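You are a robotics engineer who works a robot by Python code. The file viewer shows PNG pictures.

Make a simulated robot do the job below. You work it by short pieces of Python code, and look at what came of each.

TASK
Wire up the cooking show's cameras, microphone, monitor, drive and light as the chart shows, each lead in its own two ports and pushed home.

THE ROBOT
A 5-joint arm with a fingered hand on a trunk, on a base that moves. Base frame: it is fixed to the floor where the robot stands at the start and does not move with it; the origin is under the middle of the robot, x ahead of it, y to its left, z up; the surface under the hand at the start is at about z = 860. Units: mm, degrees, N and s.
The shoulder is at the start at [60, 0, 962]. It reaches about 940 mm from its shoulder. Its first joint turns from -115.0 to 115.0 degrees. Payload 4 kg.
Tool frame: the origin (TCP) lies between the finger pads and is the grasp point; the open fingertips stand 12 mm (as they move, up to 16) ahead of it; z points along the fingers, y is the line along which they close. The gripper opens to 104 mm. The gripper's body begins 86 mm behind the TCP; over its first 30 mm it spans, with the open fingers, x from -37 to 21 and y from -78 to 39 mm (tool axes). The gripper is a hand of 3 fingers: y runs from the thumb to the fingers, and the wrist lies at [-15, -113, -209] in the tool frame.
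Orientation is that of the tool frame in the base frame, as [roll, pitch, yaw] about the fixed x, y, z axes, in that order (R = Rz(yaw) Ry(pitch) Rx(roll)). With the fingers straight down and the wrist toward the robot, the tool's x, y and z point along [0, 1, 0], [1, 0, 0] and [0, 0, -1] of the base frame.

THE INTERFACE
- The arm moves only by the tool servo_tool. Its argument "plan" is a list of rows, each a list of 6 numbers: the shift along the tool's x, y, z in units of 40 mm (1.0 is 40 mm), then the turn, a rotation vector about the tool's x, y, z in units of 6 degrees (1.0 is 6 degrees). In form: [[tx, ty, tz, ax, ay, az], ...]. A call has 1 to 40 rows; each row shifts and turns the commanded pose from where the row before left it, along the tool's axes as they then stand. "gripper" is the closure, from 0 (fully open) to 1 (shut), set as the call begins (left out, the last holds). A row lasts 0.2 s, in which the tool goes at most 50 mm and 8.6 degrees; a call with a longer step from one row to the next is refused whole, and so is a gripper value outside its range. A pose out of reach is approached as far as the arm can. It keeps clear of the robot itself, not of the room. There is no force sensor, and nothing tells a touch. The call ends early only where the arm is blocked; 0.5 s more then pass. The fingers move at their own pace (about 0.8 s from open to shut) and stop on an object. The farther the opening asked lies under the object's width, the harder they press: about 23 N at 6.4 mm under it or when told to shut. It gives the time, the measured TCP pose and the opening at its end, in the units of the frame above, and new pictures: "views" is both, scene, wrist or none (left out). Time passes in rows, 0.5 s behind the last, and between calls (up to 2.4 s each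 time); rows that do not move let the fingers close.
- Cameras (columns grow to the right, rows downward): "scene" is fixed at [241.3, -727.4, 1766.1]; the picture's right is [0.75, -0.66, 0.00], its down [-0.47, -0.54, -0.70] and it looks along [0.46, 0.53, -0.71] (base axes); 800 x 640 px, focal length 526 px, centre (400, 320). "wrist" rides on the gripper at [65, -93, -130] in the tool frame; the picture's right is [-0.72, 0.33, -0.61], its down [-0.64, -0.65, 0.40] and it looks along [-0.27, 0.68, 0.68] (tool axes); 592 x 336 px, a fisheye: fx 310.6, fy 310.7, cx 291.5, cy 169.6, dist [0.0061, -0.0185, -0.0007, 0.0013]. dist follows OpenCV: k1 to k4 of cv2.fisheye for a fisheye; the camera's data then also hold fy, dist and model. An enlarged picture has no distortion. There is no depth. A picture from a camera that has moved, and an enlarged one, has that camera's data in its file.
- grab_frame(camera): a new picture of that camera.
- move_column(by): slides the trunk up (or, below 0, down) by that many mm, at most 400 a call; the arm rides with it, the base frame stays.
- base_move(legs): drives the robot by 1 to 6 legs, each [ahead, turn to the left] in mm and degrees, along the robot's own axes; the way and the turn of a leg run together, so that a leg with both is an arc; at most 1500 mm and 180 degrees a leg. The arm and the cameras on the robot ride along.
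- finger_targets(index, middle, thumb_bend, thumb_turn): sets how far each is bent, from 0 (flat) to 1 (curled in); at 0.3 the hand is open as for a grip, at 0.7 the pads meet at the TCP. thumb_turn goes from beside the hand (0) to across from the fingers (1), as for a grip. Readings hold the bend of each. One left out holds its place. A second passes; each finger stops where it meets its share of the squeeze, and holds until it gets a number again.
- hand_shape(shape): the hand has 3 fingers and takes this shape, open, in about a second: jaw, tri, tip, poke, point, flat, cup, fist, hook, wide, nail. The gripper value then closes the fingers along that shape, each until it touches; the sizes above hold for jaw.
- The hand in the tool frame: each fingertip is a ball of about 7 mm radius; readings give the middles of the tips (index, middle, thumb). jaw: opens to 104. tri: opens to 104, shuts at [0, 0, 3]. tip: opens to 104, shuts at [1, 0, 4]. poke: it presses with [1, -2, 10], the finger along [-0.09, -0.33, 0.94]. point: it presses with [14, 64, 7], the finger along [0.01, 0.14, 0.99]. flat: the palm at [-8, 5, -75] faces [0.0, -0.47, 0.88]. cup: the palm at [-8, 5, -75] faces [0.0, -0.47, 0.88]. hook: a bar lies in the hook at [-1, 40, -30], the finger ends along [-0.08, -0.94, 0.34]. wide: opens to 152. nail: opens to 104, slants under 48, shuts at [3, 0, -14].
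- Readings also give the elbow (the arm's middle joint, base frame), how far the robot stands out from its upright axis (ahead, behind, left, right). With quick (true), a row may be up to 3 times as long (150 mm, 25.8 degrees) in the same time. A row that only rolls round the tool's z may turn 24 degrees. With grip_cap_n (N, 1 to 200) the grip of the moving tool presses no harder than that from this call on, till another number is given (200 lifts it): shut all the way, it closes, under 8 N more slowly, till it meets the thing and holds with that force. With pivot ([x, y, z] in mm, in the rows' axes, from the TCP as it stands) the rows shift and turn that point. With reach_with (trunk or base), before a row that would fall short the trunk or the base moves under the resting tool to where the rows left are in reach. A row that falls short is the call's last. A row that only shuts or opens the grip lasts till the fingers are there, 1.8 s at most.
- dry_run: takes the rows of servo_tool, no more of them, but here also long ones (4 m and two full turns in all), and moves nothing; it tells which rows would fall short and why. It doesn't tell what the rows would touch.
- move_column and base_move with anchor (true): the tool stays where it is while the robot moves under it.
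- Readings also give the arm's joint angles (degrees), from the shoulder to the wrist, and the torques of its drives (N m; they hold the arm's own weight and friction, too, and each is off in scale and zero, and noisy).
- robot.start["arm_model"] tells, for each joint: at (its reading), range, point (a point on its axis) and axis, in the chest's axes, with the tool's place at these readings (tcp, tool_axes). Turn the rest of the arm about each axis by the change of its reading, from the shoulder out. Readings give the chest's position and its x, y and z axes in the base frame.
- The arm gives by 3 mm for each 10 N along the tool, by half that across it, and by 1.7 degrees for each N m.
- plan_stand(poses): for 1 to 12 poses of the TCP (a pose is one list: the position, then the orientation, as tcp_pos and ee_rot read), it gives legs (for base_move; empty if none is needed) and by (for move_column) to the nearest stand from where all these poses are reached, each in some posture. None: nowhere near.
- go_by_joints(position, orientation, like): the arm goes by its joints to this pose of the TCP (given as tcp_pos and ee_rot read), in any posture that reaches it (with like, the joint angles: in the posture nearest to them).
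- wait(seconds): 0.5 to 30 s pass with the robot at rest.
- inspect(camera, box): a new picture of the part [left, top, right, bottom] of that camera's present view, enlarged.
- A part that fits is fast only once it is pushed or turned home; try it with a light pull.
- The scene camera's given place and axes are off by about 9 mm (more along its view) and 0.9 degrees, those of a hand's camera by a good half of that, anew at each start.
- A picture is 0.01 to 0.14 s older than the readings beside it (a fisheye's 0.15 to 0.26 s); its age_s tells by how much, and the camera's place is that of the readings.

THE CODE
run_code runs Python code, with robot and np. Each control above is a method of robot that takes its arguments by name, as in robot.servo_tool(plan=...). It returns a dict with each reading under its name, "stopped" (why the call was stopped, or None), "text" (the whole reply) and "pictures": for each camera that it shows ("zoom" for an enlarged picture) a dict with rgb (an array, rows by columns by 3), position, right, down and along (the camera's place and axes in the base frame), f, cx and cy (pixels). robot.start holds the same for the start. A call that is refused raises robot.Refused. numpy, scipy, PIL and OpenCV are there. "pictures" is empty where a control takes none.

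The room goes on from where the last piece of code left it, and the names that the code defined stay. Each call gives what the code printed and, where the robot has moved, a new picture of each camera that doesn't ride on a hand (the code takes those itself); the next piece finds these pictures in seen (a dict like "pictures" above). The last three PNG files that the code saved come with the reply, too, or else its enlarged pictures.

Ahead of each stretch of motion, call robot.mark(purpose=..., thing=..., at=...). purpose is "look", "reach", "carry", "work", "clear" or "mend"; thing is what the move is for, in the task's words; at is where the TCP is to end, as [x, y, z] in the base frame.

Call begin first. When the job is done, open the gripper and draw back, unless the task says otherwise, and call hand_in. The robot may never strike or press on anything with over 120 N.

Request:
begin()

```text
The code runs in /workdir/runs/start0.
time: 0.0
tcp_pos: [564.2, 16.6, 1203.4]
ee_rot: [-180.0, -0.1, 90.1]
gripper_width: 103.6
shape: jaw
bend: [0.3, 0.3, 0.3, 0.97]
fingertips: [[5.7, 58.4, 3.1], [-11.1, 59.4, 4.9], [-0.2, -58.7, 1.9]]
joint angles: [-0.2, 2.5, 0.0, 75.1, 0.0, 65.4, 0.1]
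joint torques: [-0.31, -7.82, 1.34, -5.36, 0.07, -0.49, -0.07]
elbow: [113.3, 3.3, 1299.6]
trunk travel left (down, up): [-475.0, 515.0]
robot x, y, heading: [-0.3, 2.9, 0.1]
stands out: [640.0, 286.0, 326.0, 326.0]
chest position: [0.7, 1.0, 961.5]
chest axes: [[1.0, 0.0, 0.0], [0.0, 1.0, -0.0001], [0.0, 0.0001, 1.0]]
at 0 s; pictures: scene
```

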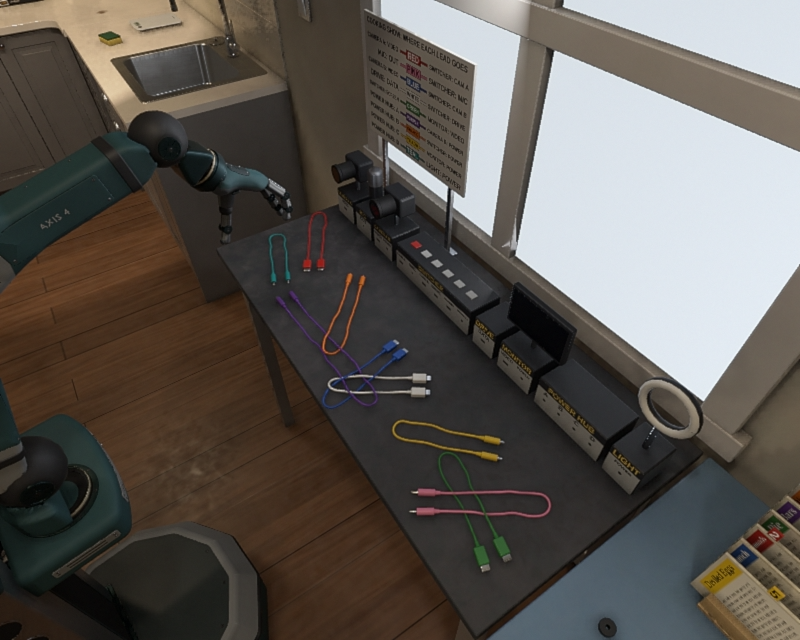

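```python
import json
from PIL import Image
print({k:v for k,v in robot.start.items() if k not in ('pictures',)})
r=robot.inspect(camera='scene',box=[350,0,490,200])
Image.fromarray(r['pictures']['zoom']['rgb']).save('a.png')
print({k:v for k,v in r['pictures']['zoom'].items() if k!='rgb'}, r['pictures']['zoom']['rgb'].shape)
r=robot.grab_frame(camera='wrist')
Image.fromarray(r['pictures']['wrist']['rgb']).save('b.png')
print({k:v for k,v in r['pictures']['wrist'].items() if k!='rgb'})
```

```text
{'stopped': None, 'text': 'time: 0.0\ntcp_pos: [564.2, 16.6, 1203.4]\nee_rot: [-180.0, -0.1, 90.1]\ngripper_width: 103.6\nshape: jaw\nbend: [0.3, 0.3, 0.3, 0.97]\nfingertips: [[5.7, 58.4, 3.1], [-11.1, 59.4, 4.9], [-0.2, -58.7, 1.9]]\njoint angles: [-0.2, 2.5, 0.0, 75.1, 0.0, 65.4, 0.1]\njoint torques: [-0.31, -7.82, 1.34, -5.36, 0.07, -0.49, -0.07]\nelbow: [113.3, 3.3, 1299.6]\ntrunk travel left (down, up): [-475.0, 515.0]\nrobot x, y, heading: [-0.3, 2.9, 0.1]\nstands out: [640.0, 286.0, 326.0, 326.0]\nchest position: [0.7, 1.0, 961.5]\nchest axes: [[1.0, 0.0, 0.0], [0.0, 1.0, -0.0001], [0.0, 0.0001, 1.0]]', 'time': 0.0, 'tcp_pos': [564.2, 16.6, 1203.4], 'ee_rot': [-180.0, -0.1, 90.1], 'gripper_width': 103.6, 'shape': 'jaw', 'bend': [0.3, 0.3, 0.3, 0.97], 'fingertips': [[5.7, 58.4, 3.1], [-11.1, 59.4, 4.9], [-0.2, -58.7, 1.9]], 'joint angles': [-0.2, 2.5, 0.0, 75.1, 0.0, 65.4, 0.1], 'joint torques': [-0.31, -7.82, 1.34, -5.36, 0.07, -0.49, -0.07], 'elbow': [113.3, 3.3, 1299.6], 'trunk travel left (down, up)': [-475.0, 515.0], 'robot x, y, heading': [-0.3, 2.9, 0.1], 'stands out': [640.0, 286.0, 326.0, 326.0], 'chest position': [0.7, 1.0, 961.5], 'chest axes': [[1.0, 0.0, 0.0], [0.0, 1.0, -0.0001], [0.0, 0.0001, 1.0]], 'arm_model': {'at': [-0.17, 2.51, 0.0, 75.09, 0.0, 65.4,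 0.14], 'range': [[-112.0, 112.0], [-18.0, 155.0], [0.0, 0.0], [2.0, 147.0], [0.0, 0.0], [-115.0, 115.0], [-172.0, 172.0]], 'point': [[60.0, -0.1, -99.9], [60.0, -0.1, 0.1], [64.4, -0.1, 101.8], [112.2, 0.0, 337.5], [215.0, 0.3, 398.3], [450.5, 1.0, 450.1], [492.6, 1.1, 394.2]], 'axis': [[0.0, 0.0001, -1.0], [-0.0029, 1.0, 0.0001], [0.0, 0.0, 0.0], [-0.0029, 1.0, 0.0001], [0.0, 0.0, 0.0], [-0.0029, 1.0, 0.0001], [0.6018, 0.0018, -0.7987]], 'slides': [False, False, False, False, False, False, False], 'tcp': [564.0, 16.6, 240.9], 'tool_axes': [[-0.001, 1.0, 0.0015], [1.0, 0.001, 0.0], [0.0, 0.0015, -1.0]]}}
{'position': array([ 241.3, -727.4, 1766.1]), 'right': array([ 0.7502, -0.6613,  0.    ]), 'down': array([-0.4721, -0.5356, -0.7002]), 'along': array([ 0.463 ,  0.5252, -0.714 ]), 'f': 1682.7, 'cx': 336.0, 'cy': 1024.0, 'age_s': 0.089} (640, 800, 3)
{'position': array([ 470.2,   80. , 1333.8]), 'right': array([ 0.3279, -0.7194,  0.6124]), 'down': array([-0.6519, -0.6414, -0.4045]), 'along': array([ 0.6837, -0.2666, -0.6793]), 'f': 310.6, 'cx': 291.5, 'cy': 169.6, 'fy': 310.7, 'dist': array([ 0.0061, -0.0185, -0.0007,  0.0013]), 'model': 'fisheye', 'age_s': 0.211}
at 0 s; pictures: a.png, b.png
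```

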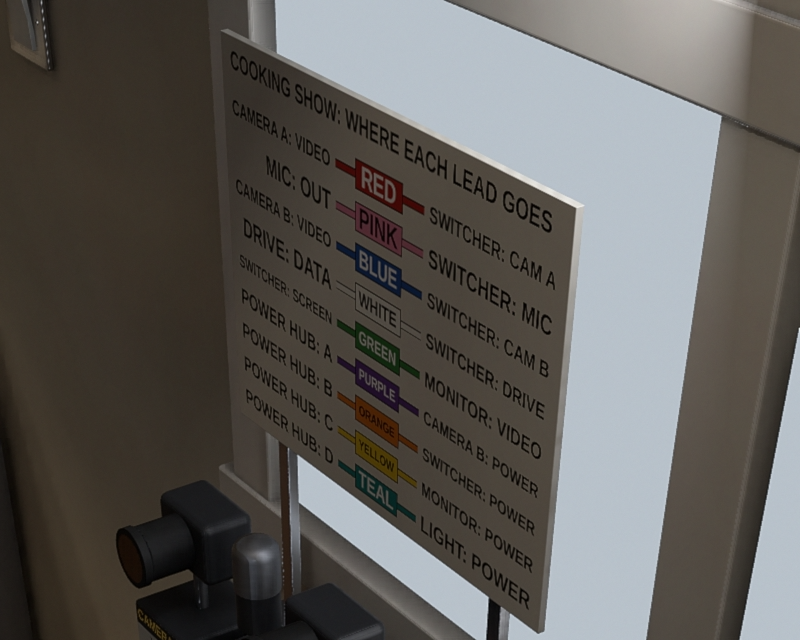

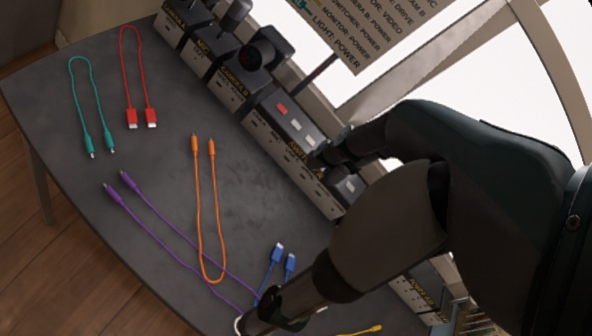

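```python
Z={}
def zoom(name,box,cam='scene',save=None):
    r=robot.inspect(camera=cam,box=box)
    p=r['pictures']['zoom']; Z[name]=p
    Image.fromarray(p['rgb']).save((save or name)+'.png')
    return p
zoom('d1',[325,170,445,266])
zoom('d2',[385,240,505,336])
zoom('d3',[460,300,580,396])
```

```text
at 0 s; pictures: d1.png, d2.png, d3.png
```

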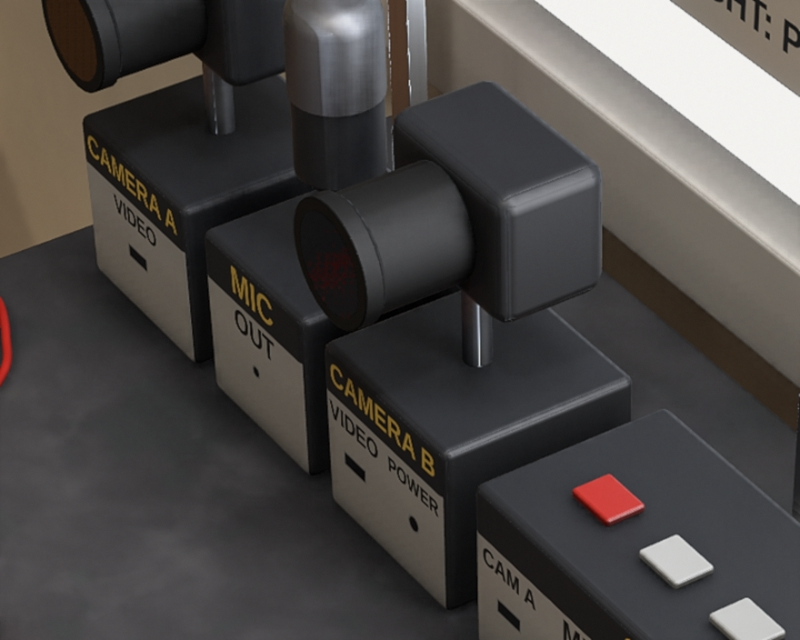

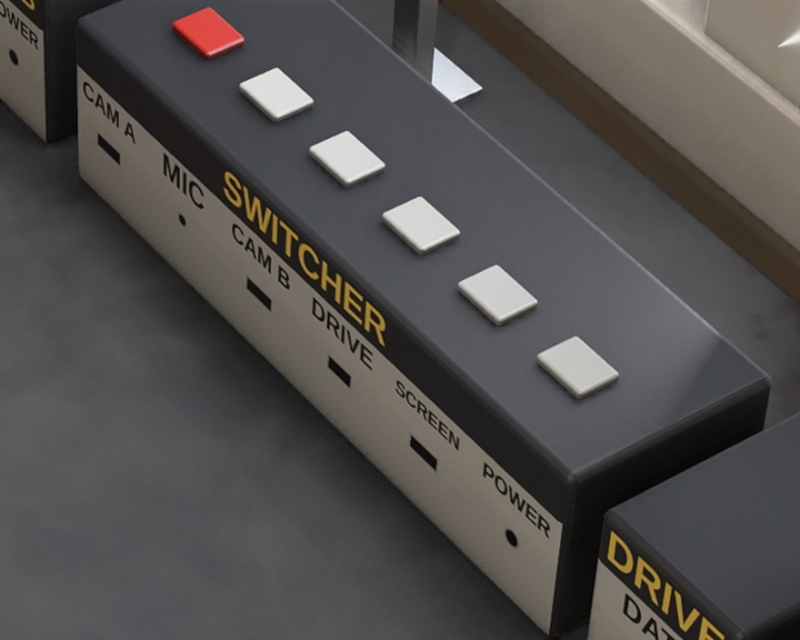

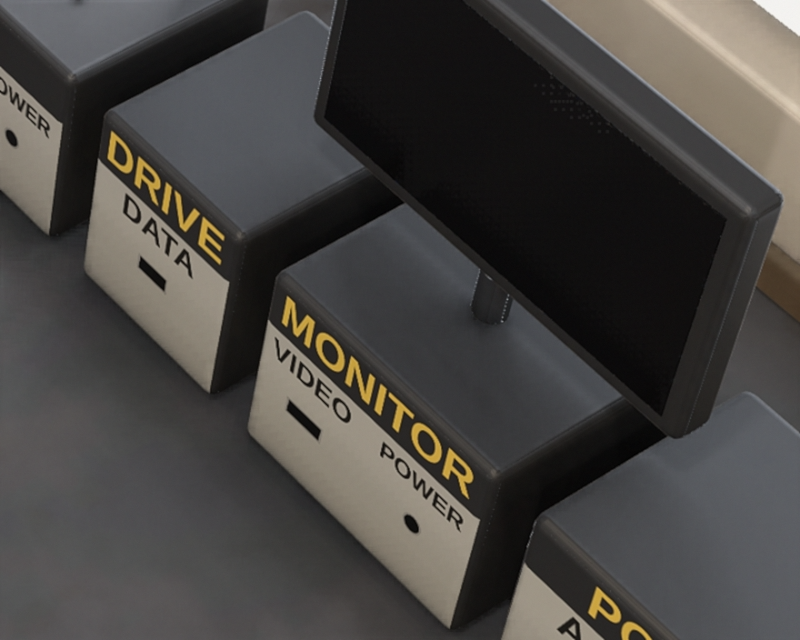

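```python
zoom('d4',[525,380,665,492])
zoom('l1',[255,200,385,304])
zoom('l2',[315,325,445,429])
```

```text
at 0 s; pictures: d4.png, l1.png, l2.png
```

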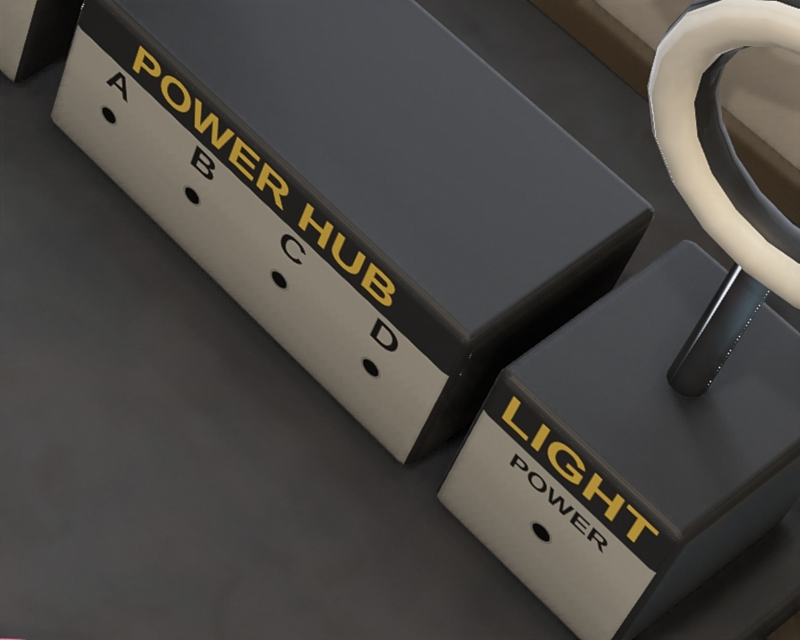

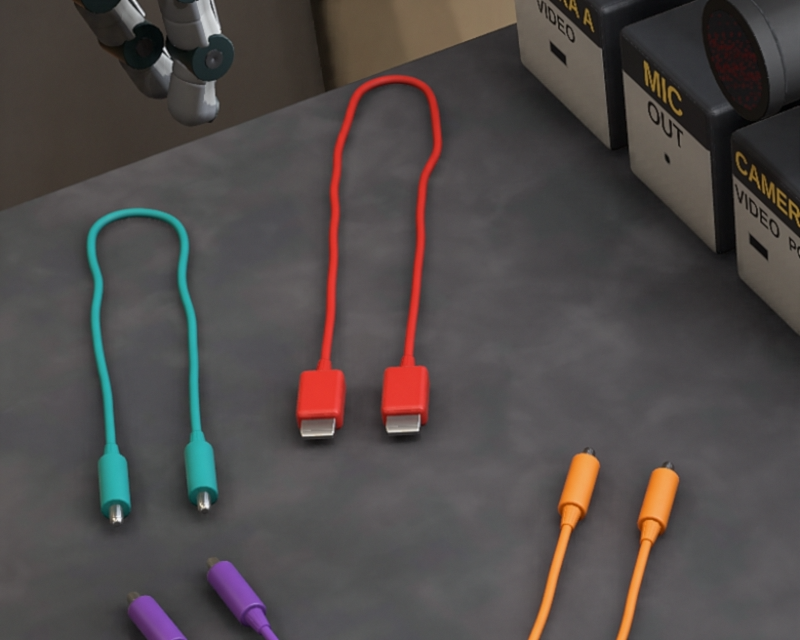

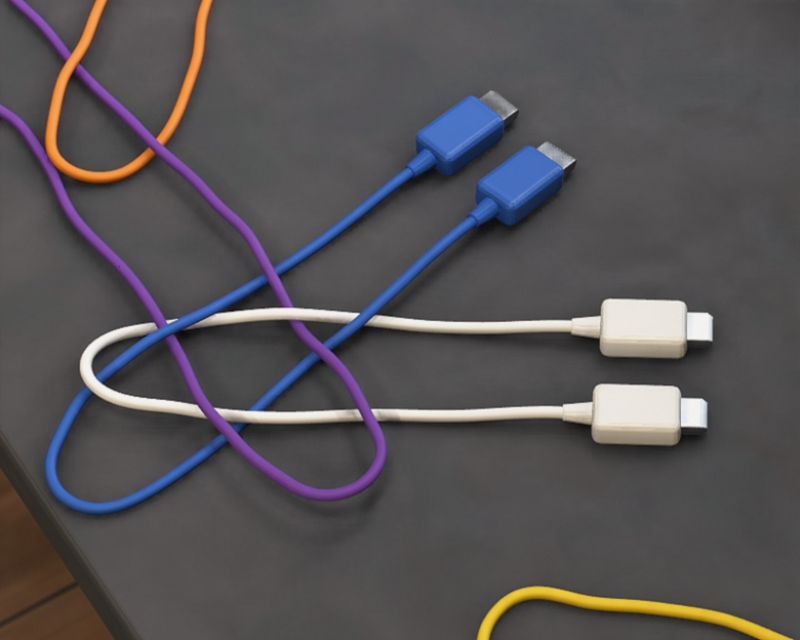

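```python
zoom('l3',[385,405,515,509])
zoom('l4',[400,475,530,579])
zoom('l5',[255,265,385,369])
```

```text
at 0 s; pictures: l3.png, l4.png, l5.png
```

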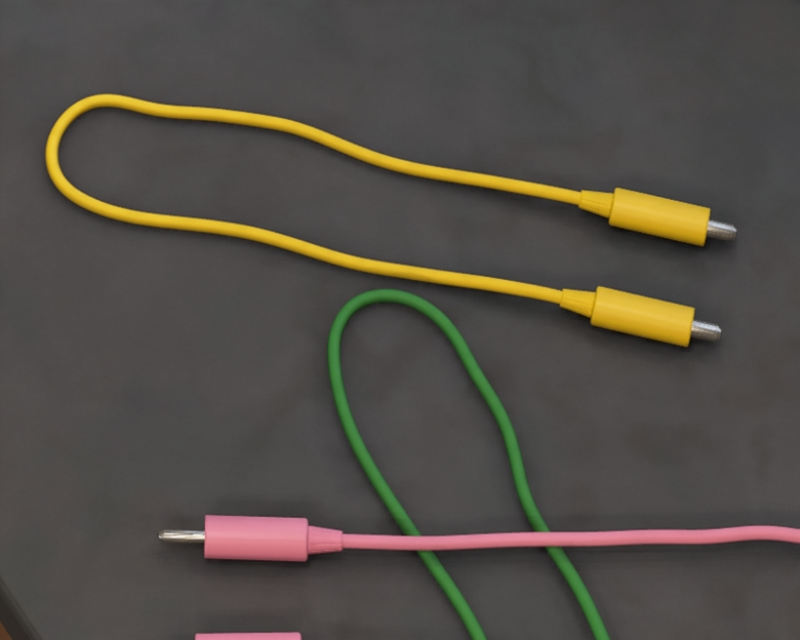

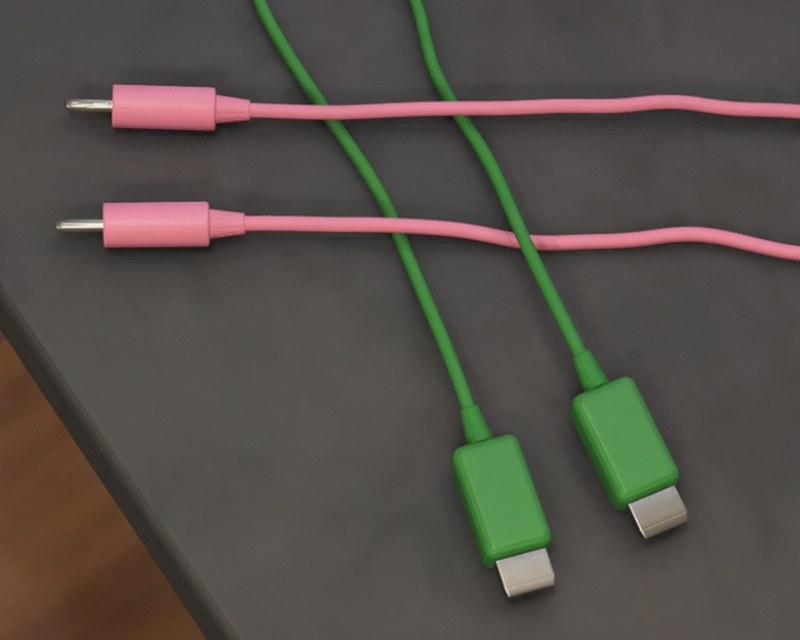

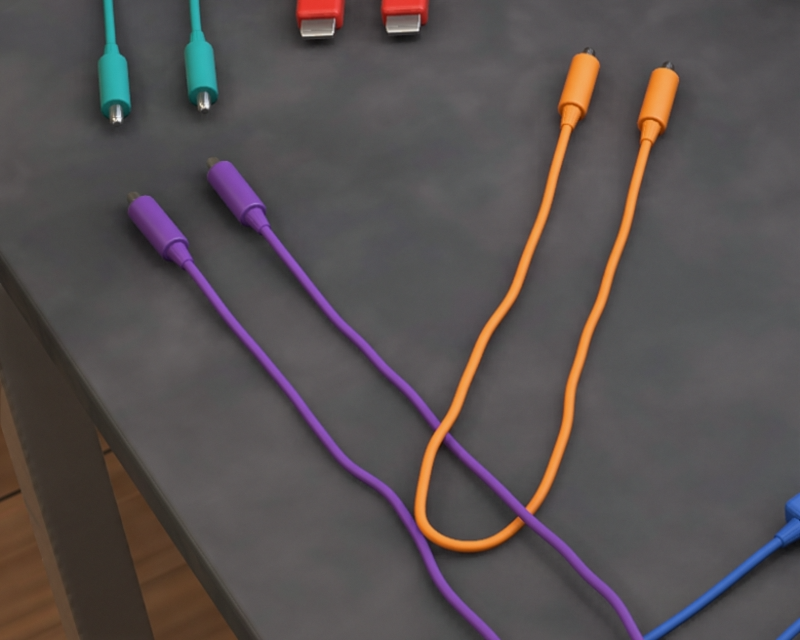

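```python
import time, cv2, os
print(os.getcwd())
from scipy.spatial.transform import Rotation as Rot
np.set_printoptions(precision=2,suppress=True,linewidth=150)
def ray(p,u,v):
    d=p['along']+p['right']*(u-p['cx'])/p['f']+p['down']*(v-p['cy'])/p['f']
    return np.array(p['position']),d/np.linalg.norm(d)
def onz(p,u,v,z=860):
    o,d=ray(p,u,v); return o+d*(z-o[2])/d[2]
def onx(p,u,v,x):
    o,d=ray(p,u,v); return o+d*(x-o[0])/d[0]
S=robot.start['pictures']['scene']
print({k:v for k,v in S.items() if k!='rgb'})
for n,uv in dict(tabFL=(218,248),tabFR=(474,636),tabBR=(703,452),tabL=(335,206)).items(): print(n,onz(S,*uv))
for n,z,uv in [('camA','d1',(97,268)),('camA','d1',(194,360)),('mic','d1',(217,385)),('mic','d1',(310,473)),('camB','d1',(333,497)),('camB','d1',(445,607)),('sw','d2',(79,178)),('sw','d2',(550,635)),('dr','d3',(85,271)),('dr','d3',(211,391)),('mon','d3',(249,432)),('mon','d3',(452,627)),('hub','d4',(52,119)),('hub','d4',(403,462)),('li','d4',(439,496))]:
    print(n,onz(Z[z],*uv))
```

```text
/workdir/runs/start0
{'position': array([ 241.3, -727.4, 1766.1]), 'right': array([ 0.75, -0.66,  0.  ]), 'down': array([-0.47, -0.54, -0.7 ]), 'along': array([ 0.46,  0.53, -0.71]), 'f': 525.8, 'cx': 400.0, 'cy': 320.0, 'age_s': 0.089}
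tabFL [634.12 485.55 860.  ]
tabFR [ 468.74 -639.38  860.  ]
tabBR [1032.34 -717.57  860.  ]
tabL [1003.03  438.01  860.  ]
camA [999.86 410.52 860.  ]
camA [989.01 324.84 860.  ]
mic [985.08 303.44 860.  ]
mic [975.59 227.55 860.  ]
camB [972.35 208.27 860.  ]
camB [960.12 121.83 860.  ]
sw [954.81  94.73 860.  ]
sw [ 914.54 -203.25  860.  ]
dr [ 911.24 -223.13  860.  ]
dr [ 903.05 -288.75  860.  ]
mon [ 899.11 -309.13  860.  ]
mon [ 886.74 -405.1   860.  ]
hub [ 882.85 -424.99  860.  ]
hub [ 859.89 -590.89  860.  ]
li [ 858.13 -606.01  860.  ]
at 0 s; pictures: none, as the robot has not moved
```

```python
B=np.array([onz(Z[z],*uv) for z,uv in [('d1',(97,268)),('d1',(194,360)),('d1',(217,385)),('d1',(310,473)),('d1',(333,497)),('d1',(445,607)),('d2',(79,178)),('d2',(550,635)),('d3',(85,271)),('d3',(211,391)),('d3',(249,432)),('d3',(452,627)),('d4',(52,119)),('d4',(403,462)),('d4',(439,496))]])
c=np.polyfit(B[:,1],B[:,0],1); print(c, B[:,0]-np.polyval(c,B[:,1]))
az=-np.arctan(c[0]); print(np.degrees(az))
U=np.array([np.cos(az),np.sin(az),0]); V=np.array([-np.sin(az),np.cos(az),0]); O=np.array([c[1],0,860])
def onplane(p,u,v,P0,n):
    o,d=ray(p,u,v); return o+d*((P0-o)@n)/(d@n)
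portpx={'camA_video':('d1',138,258),'mic_out':('d1',256,372),'camB_video':('d1',355,467),'camB_power':('d1',413,523),
'sw_camA':('d2',108,149),'sw_mic':('d2',182,220),'sw_camB':('d2',259,294),'sw_drive':('d2',339,371),'sw_screen':('d2',423,453),'sw_power':('d2',511,538),
'drive_data':('d3',152,274),'mon_video':('d3',303,420),'mon_power':('d3',411,524),'hubA':('d4',109,115),'hubB':('d4',192,195),'hubC':('d4',279,279),'hubD':('d4',371,367),'light':('d4',541,532)}
ports0={}
for k,(z,u,v) in portpx.items():
    P=onplane(Z[z],u,v,O,U); ports0[k]=P; print(k,P,'v=%.1f h=%.1f'%((P-O)@V,P[2]-860))
plugpx={'teal1':('l1',(116,520),(112,450)),'teal2':('l1',(204,508),(198,440)),'red1':('l1',(317,433),(324,370)),'red2':('l1',(403,430),(408,365)),
'or1':('l1',(589,450),(571,513)),'or2':('l1',(669,464),(651,528)),'pur1':('l5',(133,195),(176,250)),'pur2':('l5',(212,160),(254,215)),
'blue1':('l2',(506,103),(430,155)),'blue2':('l2',(564,153),(490,205)),'wh1':('l2',(712,328),(601,327)),'wh2':('l2',(707,416),(593,413)),
'ye1':('l3',(736,232),(612,205)),'ye2':('l3',(720,333),(594,305)),'pk1':('l4',(66,105),(216,109)),'pk2':('l4',(56,226),(209,224)),'gr1':('l4',(531,589),(482,442)),'gr2':('l4',(665,527),(599,388))}
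for k,(z,t,b) in plugpx.items():
    T=onz(Z[z],*t,867);Bk=onz(Z[z],*b,867); d=T-Bk
    print(k,T,Bk,'len %.1f az %.1f'%(np.linalg.norm(d),np.degrees(np.arctan2(d[1],d[0]))),'uv',(T-O)@U,(T-O)@V)
def proj(p,P):
    d=np.asarray(P,float)-p['position']; x=d@p['right'];y=d@p['down'];z=d@p['along']
    if p.get('model')=='fisheye':
        r=np.hypot(x,y); th=np.arctan2(r,z); k=p['dist']; td=th*(1+k[0]*th**2+k[1]*th**4+k[2]*th**6+k[3]*th**8)
        return np.stack([p['cx']+p['f']*td*x/r,p['cy']+p['fy']*td*y/r],-1)
    return np.stack([p['cx']+p['f']*x/z,p['cy']+p['f']*y/z],-1)
def topview(p,xr=(300,1150),yr=(-800,600),z=863,s=1.0):
    xs=np.arange(xr[1],xr[0],-1/s); ys=np.arange(yr[1],yr[0],-1/s)
    X,Y=np.meshgrid(xs,ys,indexing='ij'); uv=proj(p,np.stack([X,Y,np.full_like(X,z)],-1)).astype(np.float32)
    return cv2.remap(p['rgb'],uv[...,0],uv[...,1],cv2.INTER_CUBIC)
im=topview(S).copy()
for x in range(300,1150,100):
    cv2.line(im,(0,1150-x),(1400,1150-x),(90,90,0),1); cv2.putText(im,str(x),(0,1150-x),0,0.5,(255,255,0))
for y in range(-800,601,100):
    cv2.line(im,(600-y,0),(600-y,850),(90,90,0),1); cv2.putText(im,str(y),(600-y,15),0,0.5,(255,255,0))
Image.fromarray(im).save('top.png')
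```

```text
[  0.14 942.86] [-0.52  0.64 -0.3   0.84  0.31  0.19 -1.33  0.16 -0.36  0.65 -0.44  0.63 -0.47 -0.19  0.18]
-7.975556865443487
camA_video [994.63 369.49 888.1 ] v=373.1 h=28.1
mic_out [980.42 268.1  887.9 ] v=270.7 h=27.9
camB_video [969.32 188.84 888.08] v=190.7 h=28.1
camB_power [963.13 144.68 888.01] v=146.1 h=28.0
sw_camA [953.47  75.69 887.39] v=76.4 h=27.4
sw_mic [946.31  24.62 887.54] v=24.9 h=27.5
sw_camB [939.19 -26.19 887.62] v=-26.4 h=27.6
sw_drive [932.12 -76.65 887.65] v=-77.4 h=27.6
sw_screen [ 925.03 -127.29  887.15] v=-128.5 h=27.1
sw_power [ 917.94 -177.86  887.05] v=-179.6 h=27.1
drive_data [ 907.27 -254.06  886.99] v=-256.5 h=27.0
mon_video [ 896.66 -329.76  886.79] v=-333.0 h=26.8
mon_power [ 889.56 -380.46  886.82] v=-384.2 h=26.8
hubA [ 880.32 -446.36  887.05] v=-450.7 h=27.0
hubB [ 874.68 -486.66  887.04] v=-491.4 h=27.0
hubC [ 869.02 -527.05  886.97] v=-532.2 h=27.0
hubD [ 863.32 -567.7   887.24] v=-573.2 h=27.2
light [ 853.43 -638.32  886.75] v=-644.6 h=26.7
teal1 [665.96 243.57 867.  ] [688.64 283.26 867.  ] len 45.7 az -119.8 uv -308.0180595905171 202.79201670361346
teal2 [697.61 225.71 867.  ] [719.76 264.58 867.  ] len 44.7 az -119.7 uv -274.1953407195778 189.49462791742204
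red1 [760.58 234.76 867.  ] [787.07 268.19 867.  ] len 42.7 az -128.4 uv -213.0911096253506 207.1982974706174
red2 [789.41 212.   867.  ] [816.69 246.69 867.  ] len 44.1 az -128.2 uv -181.38708449023233 188.65857814246425
or1 [841.24 148.74 867.  ] [810.88 121.66 867.  ] len 40.7 az 41.7 uv -121.27492230077011 133.20349484633812
or2 [861.13 119.05 867.  ] [830.12  92.21 867.  ] len 41.0 az 40.9 uv -97.45495600634113 106.55783953338954
pur1 [646.65 199.58 867.  ] [642.23 160.55 867.  ] len 39.3 az 83.5 uv -321.03551114138565 156.54893274594102
pur2 [682.38 196.19 867.  ] [676.98 157.06 867.  ] len 39.5 az 82.1 uv -285.1858161873377 158.152845095798
blue1 [ 773.19 -114.39  867.  ] [ 735.2  -115.28  867.  ] len 38.0 az 1.3 uv -152.16010316478122 -136.82525967327865
blue2 [ 772.89 -147.2   867.  ] [ 735.99 -148.07  867.  ] len 36.9 az 1.4 uv -147.90158206397695 -169.35779277972702
wh1 [ 757.44 -242.2   867.  ] [ 728.51 -216.11  867.  ] len 39.0 az -42.0 uv -150.02649961399356 -265.58599579450436
wh2 [ 729.79 -268.62  867.  ] [ 701.33 -241.84  867.  ] len 39.1 az -43.3 uv -173.7416041402965 -295.58432965704714
ye1 [ 755.79 -452.08  867.  ] [ 733.65 -419.49  867.  ] len 39.4 az -55.8 uv -122.53498702575166 -473.6677749703975
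ye2 [ 724.84 -472.22  867.  ] [ 702.83 -439.9   867.  ] len 39.1 az -55.7 uv -150.38735012672342 -497.9031804428889
pk1 [ 550.02 -406.64  867.  ] [ 582.3  -436.76  867.  ] len 44.2 az 137.0 uv -332.62295612665184 -457.21299220622643
pk2 [ 523.15 -431.99  867.  ] [ 556.47 -460.56  867.  ] len 43.9 az 139.4 uv -355.71077037298016 -486.04146089467986
gr1 [ 551.07 -588.98  867.  ] [ 569.7  -554.25  867.  ] len 39.4 az -118.2 uv -306.2776272512172 -637.6415485704244
gr2 [ 589.95 -602.07  867.  ] [ 604.85 -565.64  867.  ] len 39.4 az -112.2 uv -265.9560758214436 -645.2074546803772
at 0 s; pictures: top.png
```

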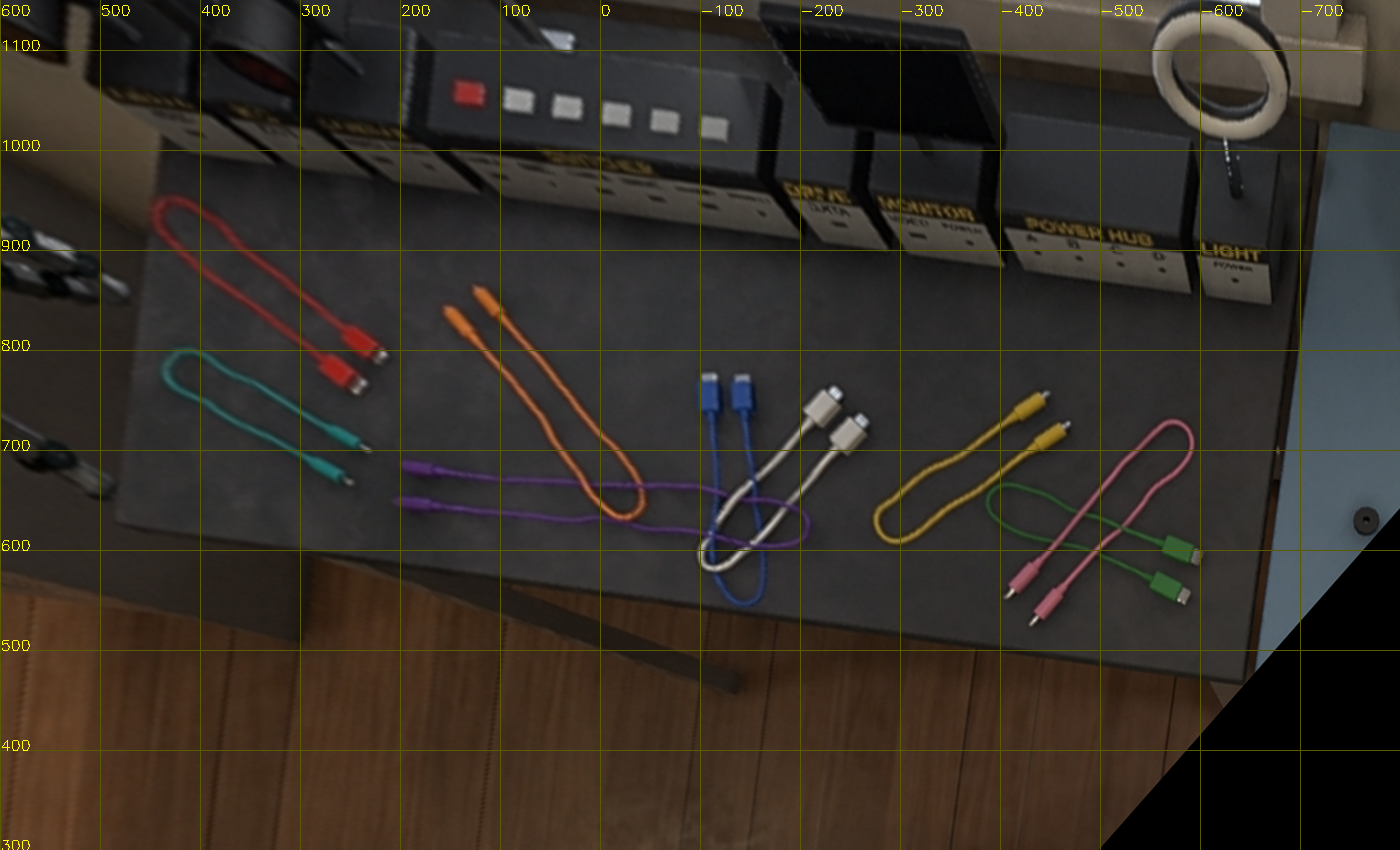

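```python
zoom('h1',[180,140,310,250])
zoom('h2',[0,380,320,640])
zoom('h3',[230,230,592,336],'wrist')
print('counter bottom',onz(S,207,302,0),onz(S,240,290,0),'top',[onz(S,127,122,z) for z in (860,900,940)],[onz(S,288,85,z) for z in (860,900,940)], onz(S,65,25,900))
print('leg',onz(S,290,424,0))
print('blue',[onz(S,*uv,760) for uv in [(487,639),(707,457),(799,520)]])
print('base',[onz(S,*uv,250) for uv in [(140,528),(192,520),(233,538),(262,575),(260,610)]])
print('trunk',[onz(S,*uv,780) for uv in [(60,415),(85,425),(130,510),(125,535),(30,585)]])
```

```text
counter bottom [ 762.9  1285.03    0.  ] [ 926.86 1256.02    0.  ] top [array([ 746.87, 1426.03,  860.  ]), array([ 724.56, 1330.97,  900.  ]), array([ 702.24, 1235.9 ,  940.  ])] [array([1403.03, 1318.26,  860.  ]), array([1351.75, 1227.96,  900.  ]), array([1300.46, 1137.65,  940.  ])] [ 915.24 2635.64  900.  ]
leg [681.9  427.79   0.  ]
blue [array([ 506.97, -647.15,  760.  ]), array([1114.48, -727.93,  760.  ]), array([1116.42, -912.49,  760.  ])]
base [array([ 96.39, 252.22, 250.  ]), array([220.66, 174.33, 250.  ]), array([285.07,  47.29, 250.  ]), array([294.76, -95.66, 250.  ]), array([ 245.25, -168.09,  250.  ])]
trunk [array([115.29, 276.93, 780.  ]), array([148.08, 213.19, 780.  ]), array([146.64, -42.92, 780.  ]), array([120.63, -84.6 , 780.  ]), array([-38.61, -61.36, 780.  ])]
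at 0 s; pictures: h1.png, h2.png, h3.png
```

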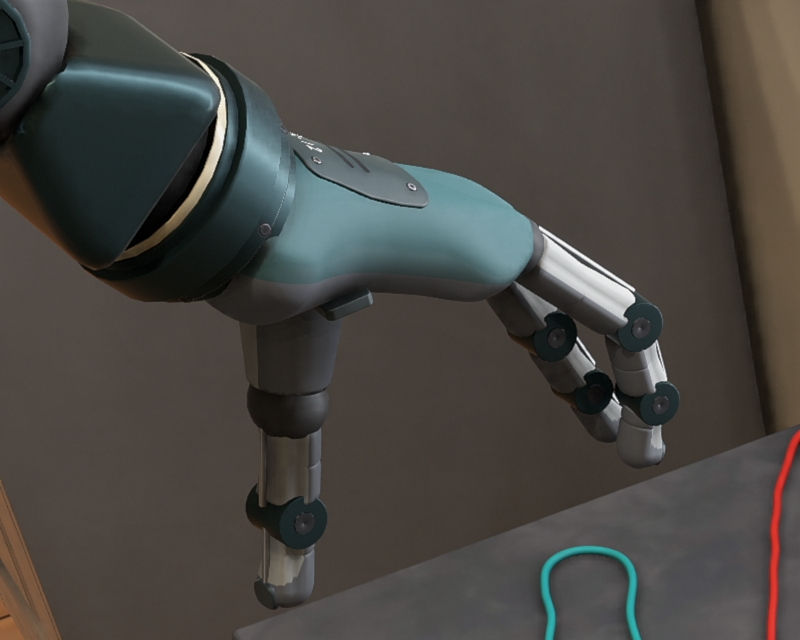

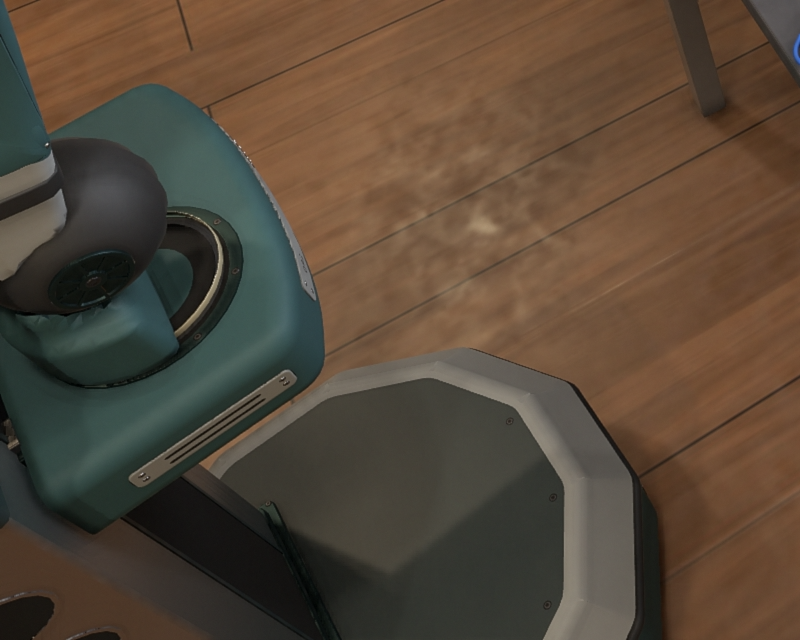

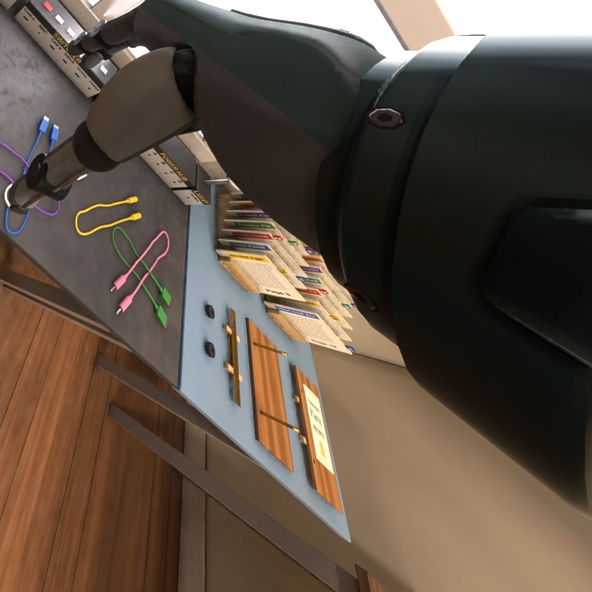

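```python
W0=robot.grab_frame(camera='wrist'); print(W0['text']); W0=W0['pictures']['wrist']
zoom('w1',[75,80,175,180],'wrist')
zoom('w2',[150,0,270,120],'wrist')
zoom('w3',[235,100,355,220],'wrist')
for k in ('w1','w2','w3'): print({a:b for a,b in Z[k].items() if a!='rgb'})
```

```text
taken
{'position': array([ 470.2,   80. , 1333.8]), 'right': array([ 0.33, -0.72,  0.61]), 'down': array([-0.65, -0.64, -0.4 ]), 'along': array([ 0.68, -0.27, -0.68]), 'f': 1238.4, 'cx': 1079.2, 'cy': 494.1, 'age_s': 0.211}
{'position': array([ 470.2,   80. , 1333.8]), 'right': array([ 0.33, -0.72,  0.61]), 'down': array([-0.65, -0.64, -0.4 ]), 'along': array([ 0.68, -0.27, -0.68]), 'f': 1181.0, 'cx': 663.6, 'cy': 782.3, 'age_s': 0.211}
{'position': array([ 470.2,   80. , 1333.8]), 'right': array([ 0.33, -0.72,  0.61]), 'down': array([-0.65, -0.64, -0.4 ]), 'along': array([ 0.68, -0.27, -0.68]), 'f': 1487.2, 'cx': 278.2, 'cy': 344.3, 'age_s': 0.211}
at 0 s; pictures: w1.png, w2.png, w3.png
```

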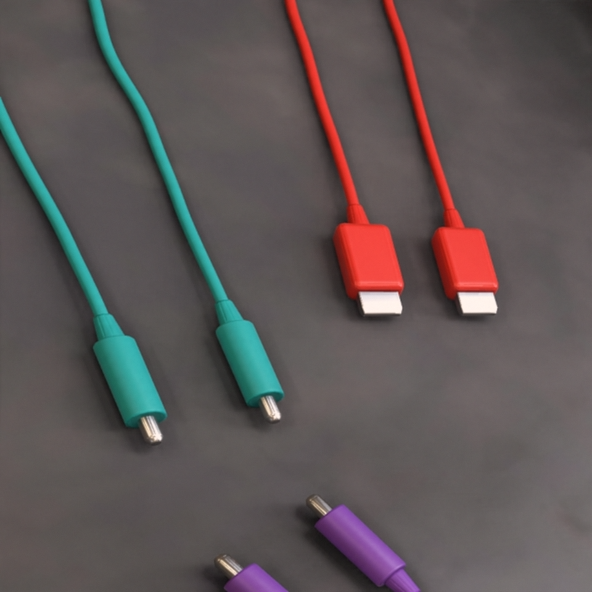

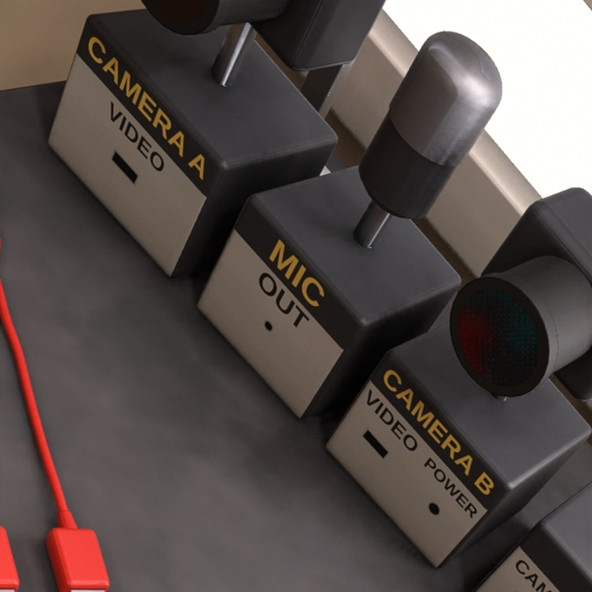

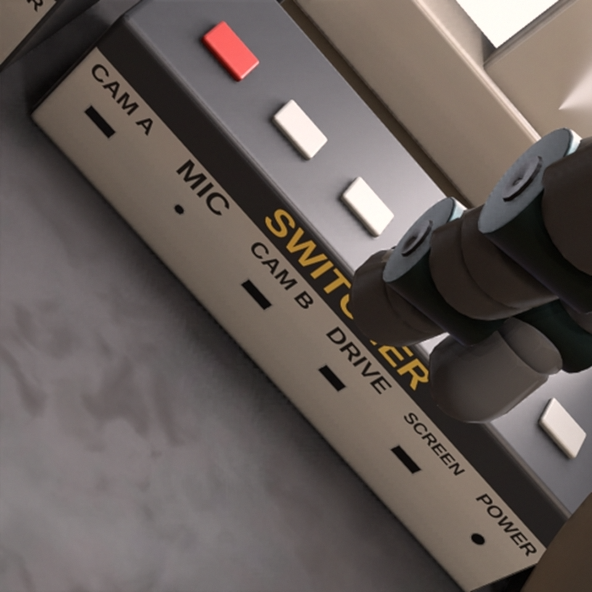

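```python
lib='''
import numpy as np, cv2
from PIL import Image
from scipy.spatial.transform import Rotation as Rot
from scipy.optimize import least_squares
from scipy import ndimage as ndi
def nrm(v): v=np.asarray(v,float); return v/np.linalg.norm(v)
def camR(p):
    M=np.stack([p['right'],p['down'],p['along']],1); u,_,vt=np.linalg.svd(M); return u@vt
def blob(p,u,v,rad=22):
    g=p['rgb'].astype(float).mean(2); H,W=g.shape
    u0,v0=int(max(0,u-rad*2)),int(max(0,v-rad*2)); w=g[v0:int(v+rad*2),u0:int(u+rad*2)]
    yy,xx=np.mgrid[:w.shape[0],:w.shape[1]]
    near=np.hypot(xx+u0-u,yy+v0-v)<rad
    bg=np.percentile(w[near],80); lo=np.percentile(w[near],1)
    m=w<(bg+lo)/2; lab,n=ndi.label(m)
    dt=ndi.distance_transform_edt(m)*near
    if dt.max()==0: return None
    sc=dt-0.1*np.hypot(xx+u0-u,yy+v0-v); sc[dt==0]=-1e9
    k=lab[np.unravel_index(sc.argmax(),sc.shape)]; mm=lab==k
    d=ndi.binary_dilation(mm,iterations=2); ring=ndi.binary_dilation(mm,iterations=5)&~ndi.binary_dilation(mm,iterations=3)
    bg=np.median(w[ring]); er=ndi.binary_erosion(mm,iterations=2); lo=np.median(w[er]) if er.any() else w[mm].min()
    wt=np.clip((bg-w)/(bg-lo),0,1)*d
    return (wt*xx).sum()/wt.sum()+u0+0.5,(wt*yy).sum()/wt.sum()+v0+0.5,wt.sum()
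'''
open('lib0.py','w').write(lib); exec(lib)
OBS=[]; POSES={}
def addobs(kind,pid,name,p,u,v,sig=0.7):
    if kind=='w': POSES[pid]=(np.array(p['position'],float),camR(p))
    OBS.append((kind,pid,name,(u-p['cx'])/p['f'],(v-p['cy'])/p['f'],sig/p['f']))
for k,(z,u,v) in portpx.items():
    b=blob(Z[z],u,v,14); print(k,np.round(b,1),u,v); addobs('s',None,k,Z[z],b[0],b[1])
for k,(z,u,v) in {'camA_video':('w2',124,166),'mic_out':('w2',268,326),'camB_video':('w2',375,443),'camB_power':('w2',434,509),'sw_camA':('w3',100,121),'sw_mic':('w3',179,209),'sw_camB':('w3',256,294),'sw_drive':('w3',332,377),'sw_screen':('w3',405,459),'sw_power':('w3',477,539)}.items():
    b=blob(Z[z],u,v,14); print(k,np.round(b,1),u,v); addobs('w',0,k,Z[z],b[0],b[1])
zoom('w4',[90,130,230,270],'wrist')
zoom('w5',[230,225,330,325],'wrist')
zoom('w6',[385,240,485,336],'wrist')
```

```text
camA_video [138.1 257.9 170.3] 138 258
mic_out [256.2 372.1  33.6] 256 372
camB_video [355.2 467.5 211.5] 355 467
camB_power [413.7 524.1  85.6] 413 523
sw_camA [108.9 149.3 245.9] 108 149
sw_mic [182.3 220.1  49.6] 182 220
sw_camB [259.1 294.2 282.2] 259 294
sw_drive [339.4 371.9 263.5] 339 371
sw_screen [423.6 453.1 322.3] 423 453
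sw_power [511.6 538.2 135.6] 511 538
drive_data [152.4 274.  338.6] 152 274
mon_video [303.7 420.1 432. ] 303 420
mon_power [411.6 524.  183.8] 411 524
hubA [108.9 115.4 146.1] 109 115
hubB [192.1 195.8 156.6] 192 195
hubC [279.2 279.9 167.5] 279 279
hubD [370.6 367.8 181.1] 371 367
light [541.1 532.4 205. ] 541 532
camA_video [124.8 167.5 279.8] 124 166
mic_out [268.5 326.1  49.5] 268 326
camB_video [375.5 444.2 240.3] 375 443
camB_power [434.1 508.9  93.2] 434 509
sw_camA [ 99.9 122.  354.6] 100 121
sw_mic [179.2 209.5  66. ] 179 209
sw_camB [256.4 294.7 329. ] 256 294
sw_drive [332.1 378.2 278.6] 332 377
sw_screen [405.8 459.6 308.2] 405 459
sw_power [478.  539.2 117.4] 477 539
at 0 s; pictures: w4.png, w5.png, w6.png
```

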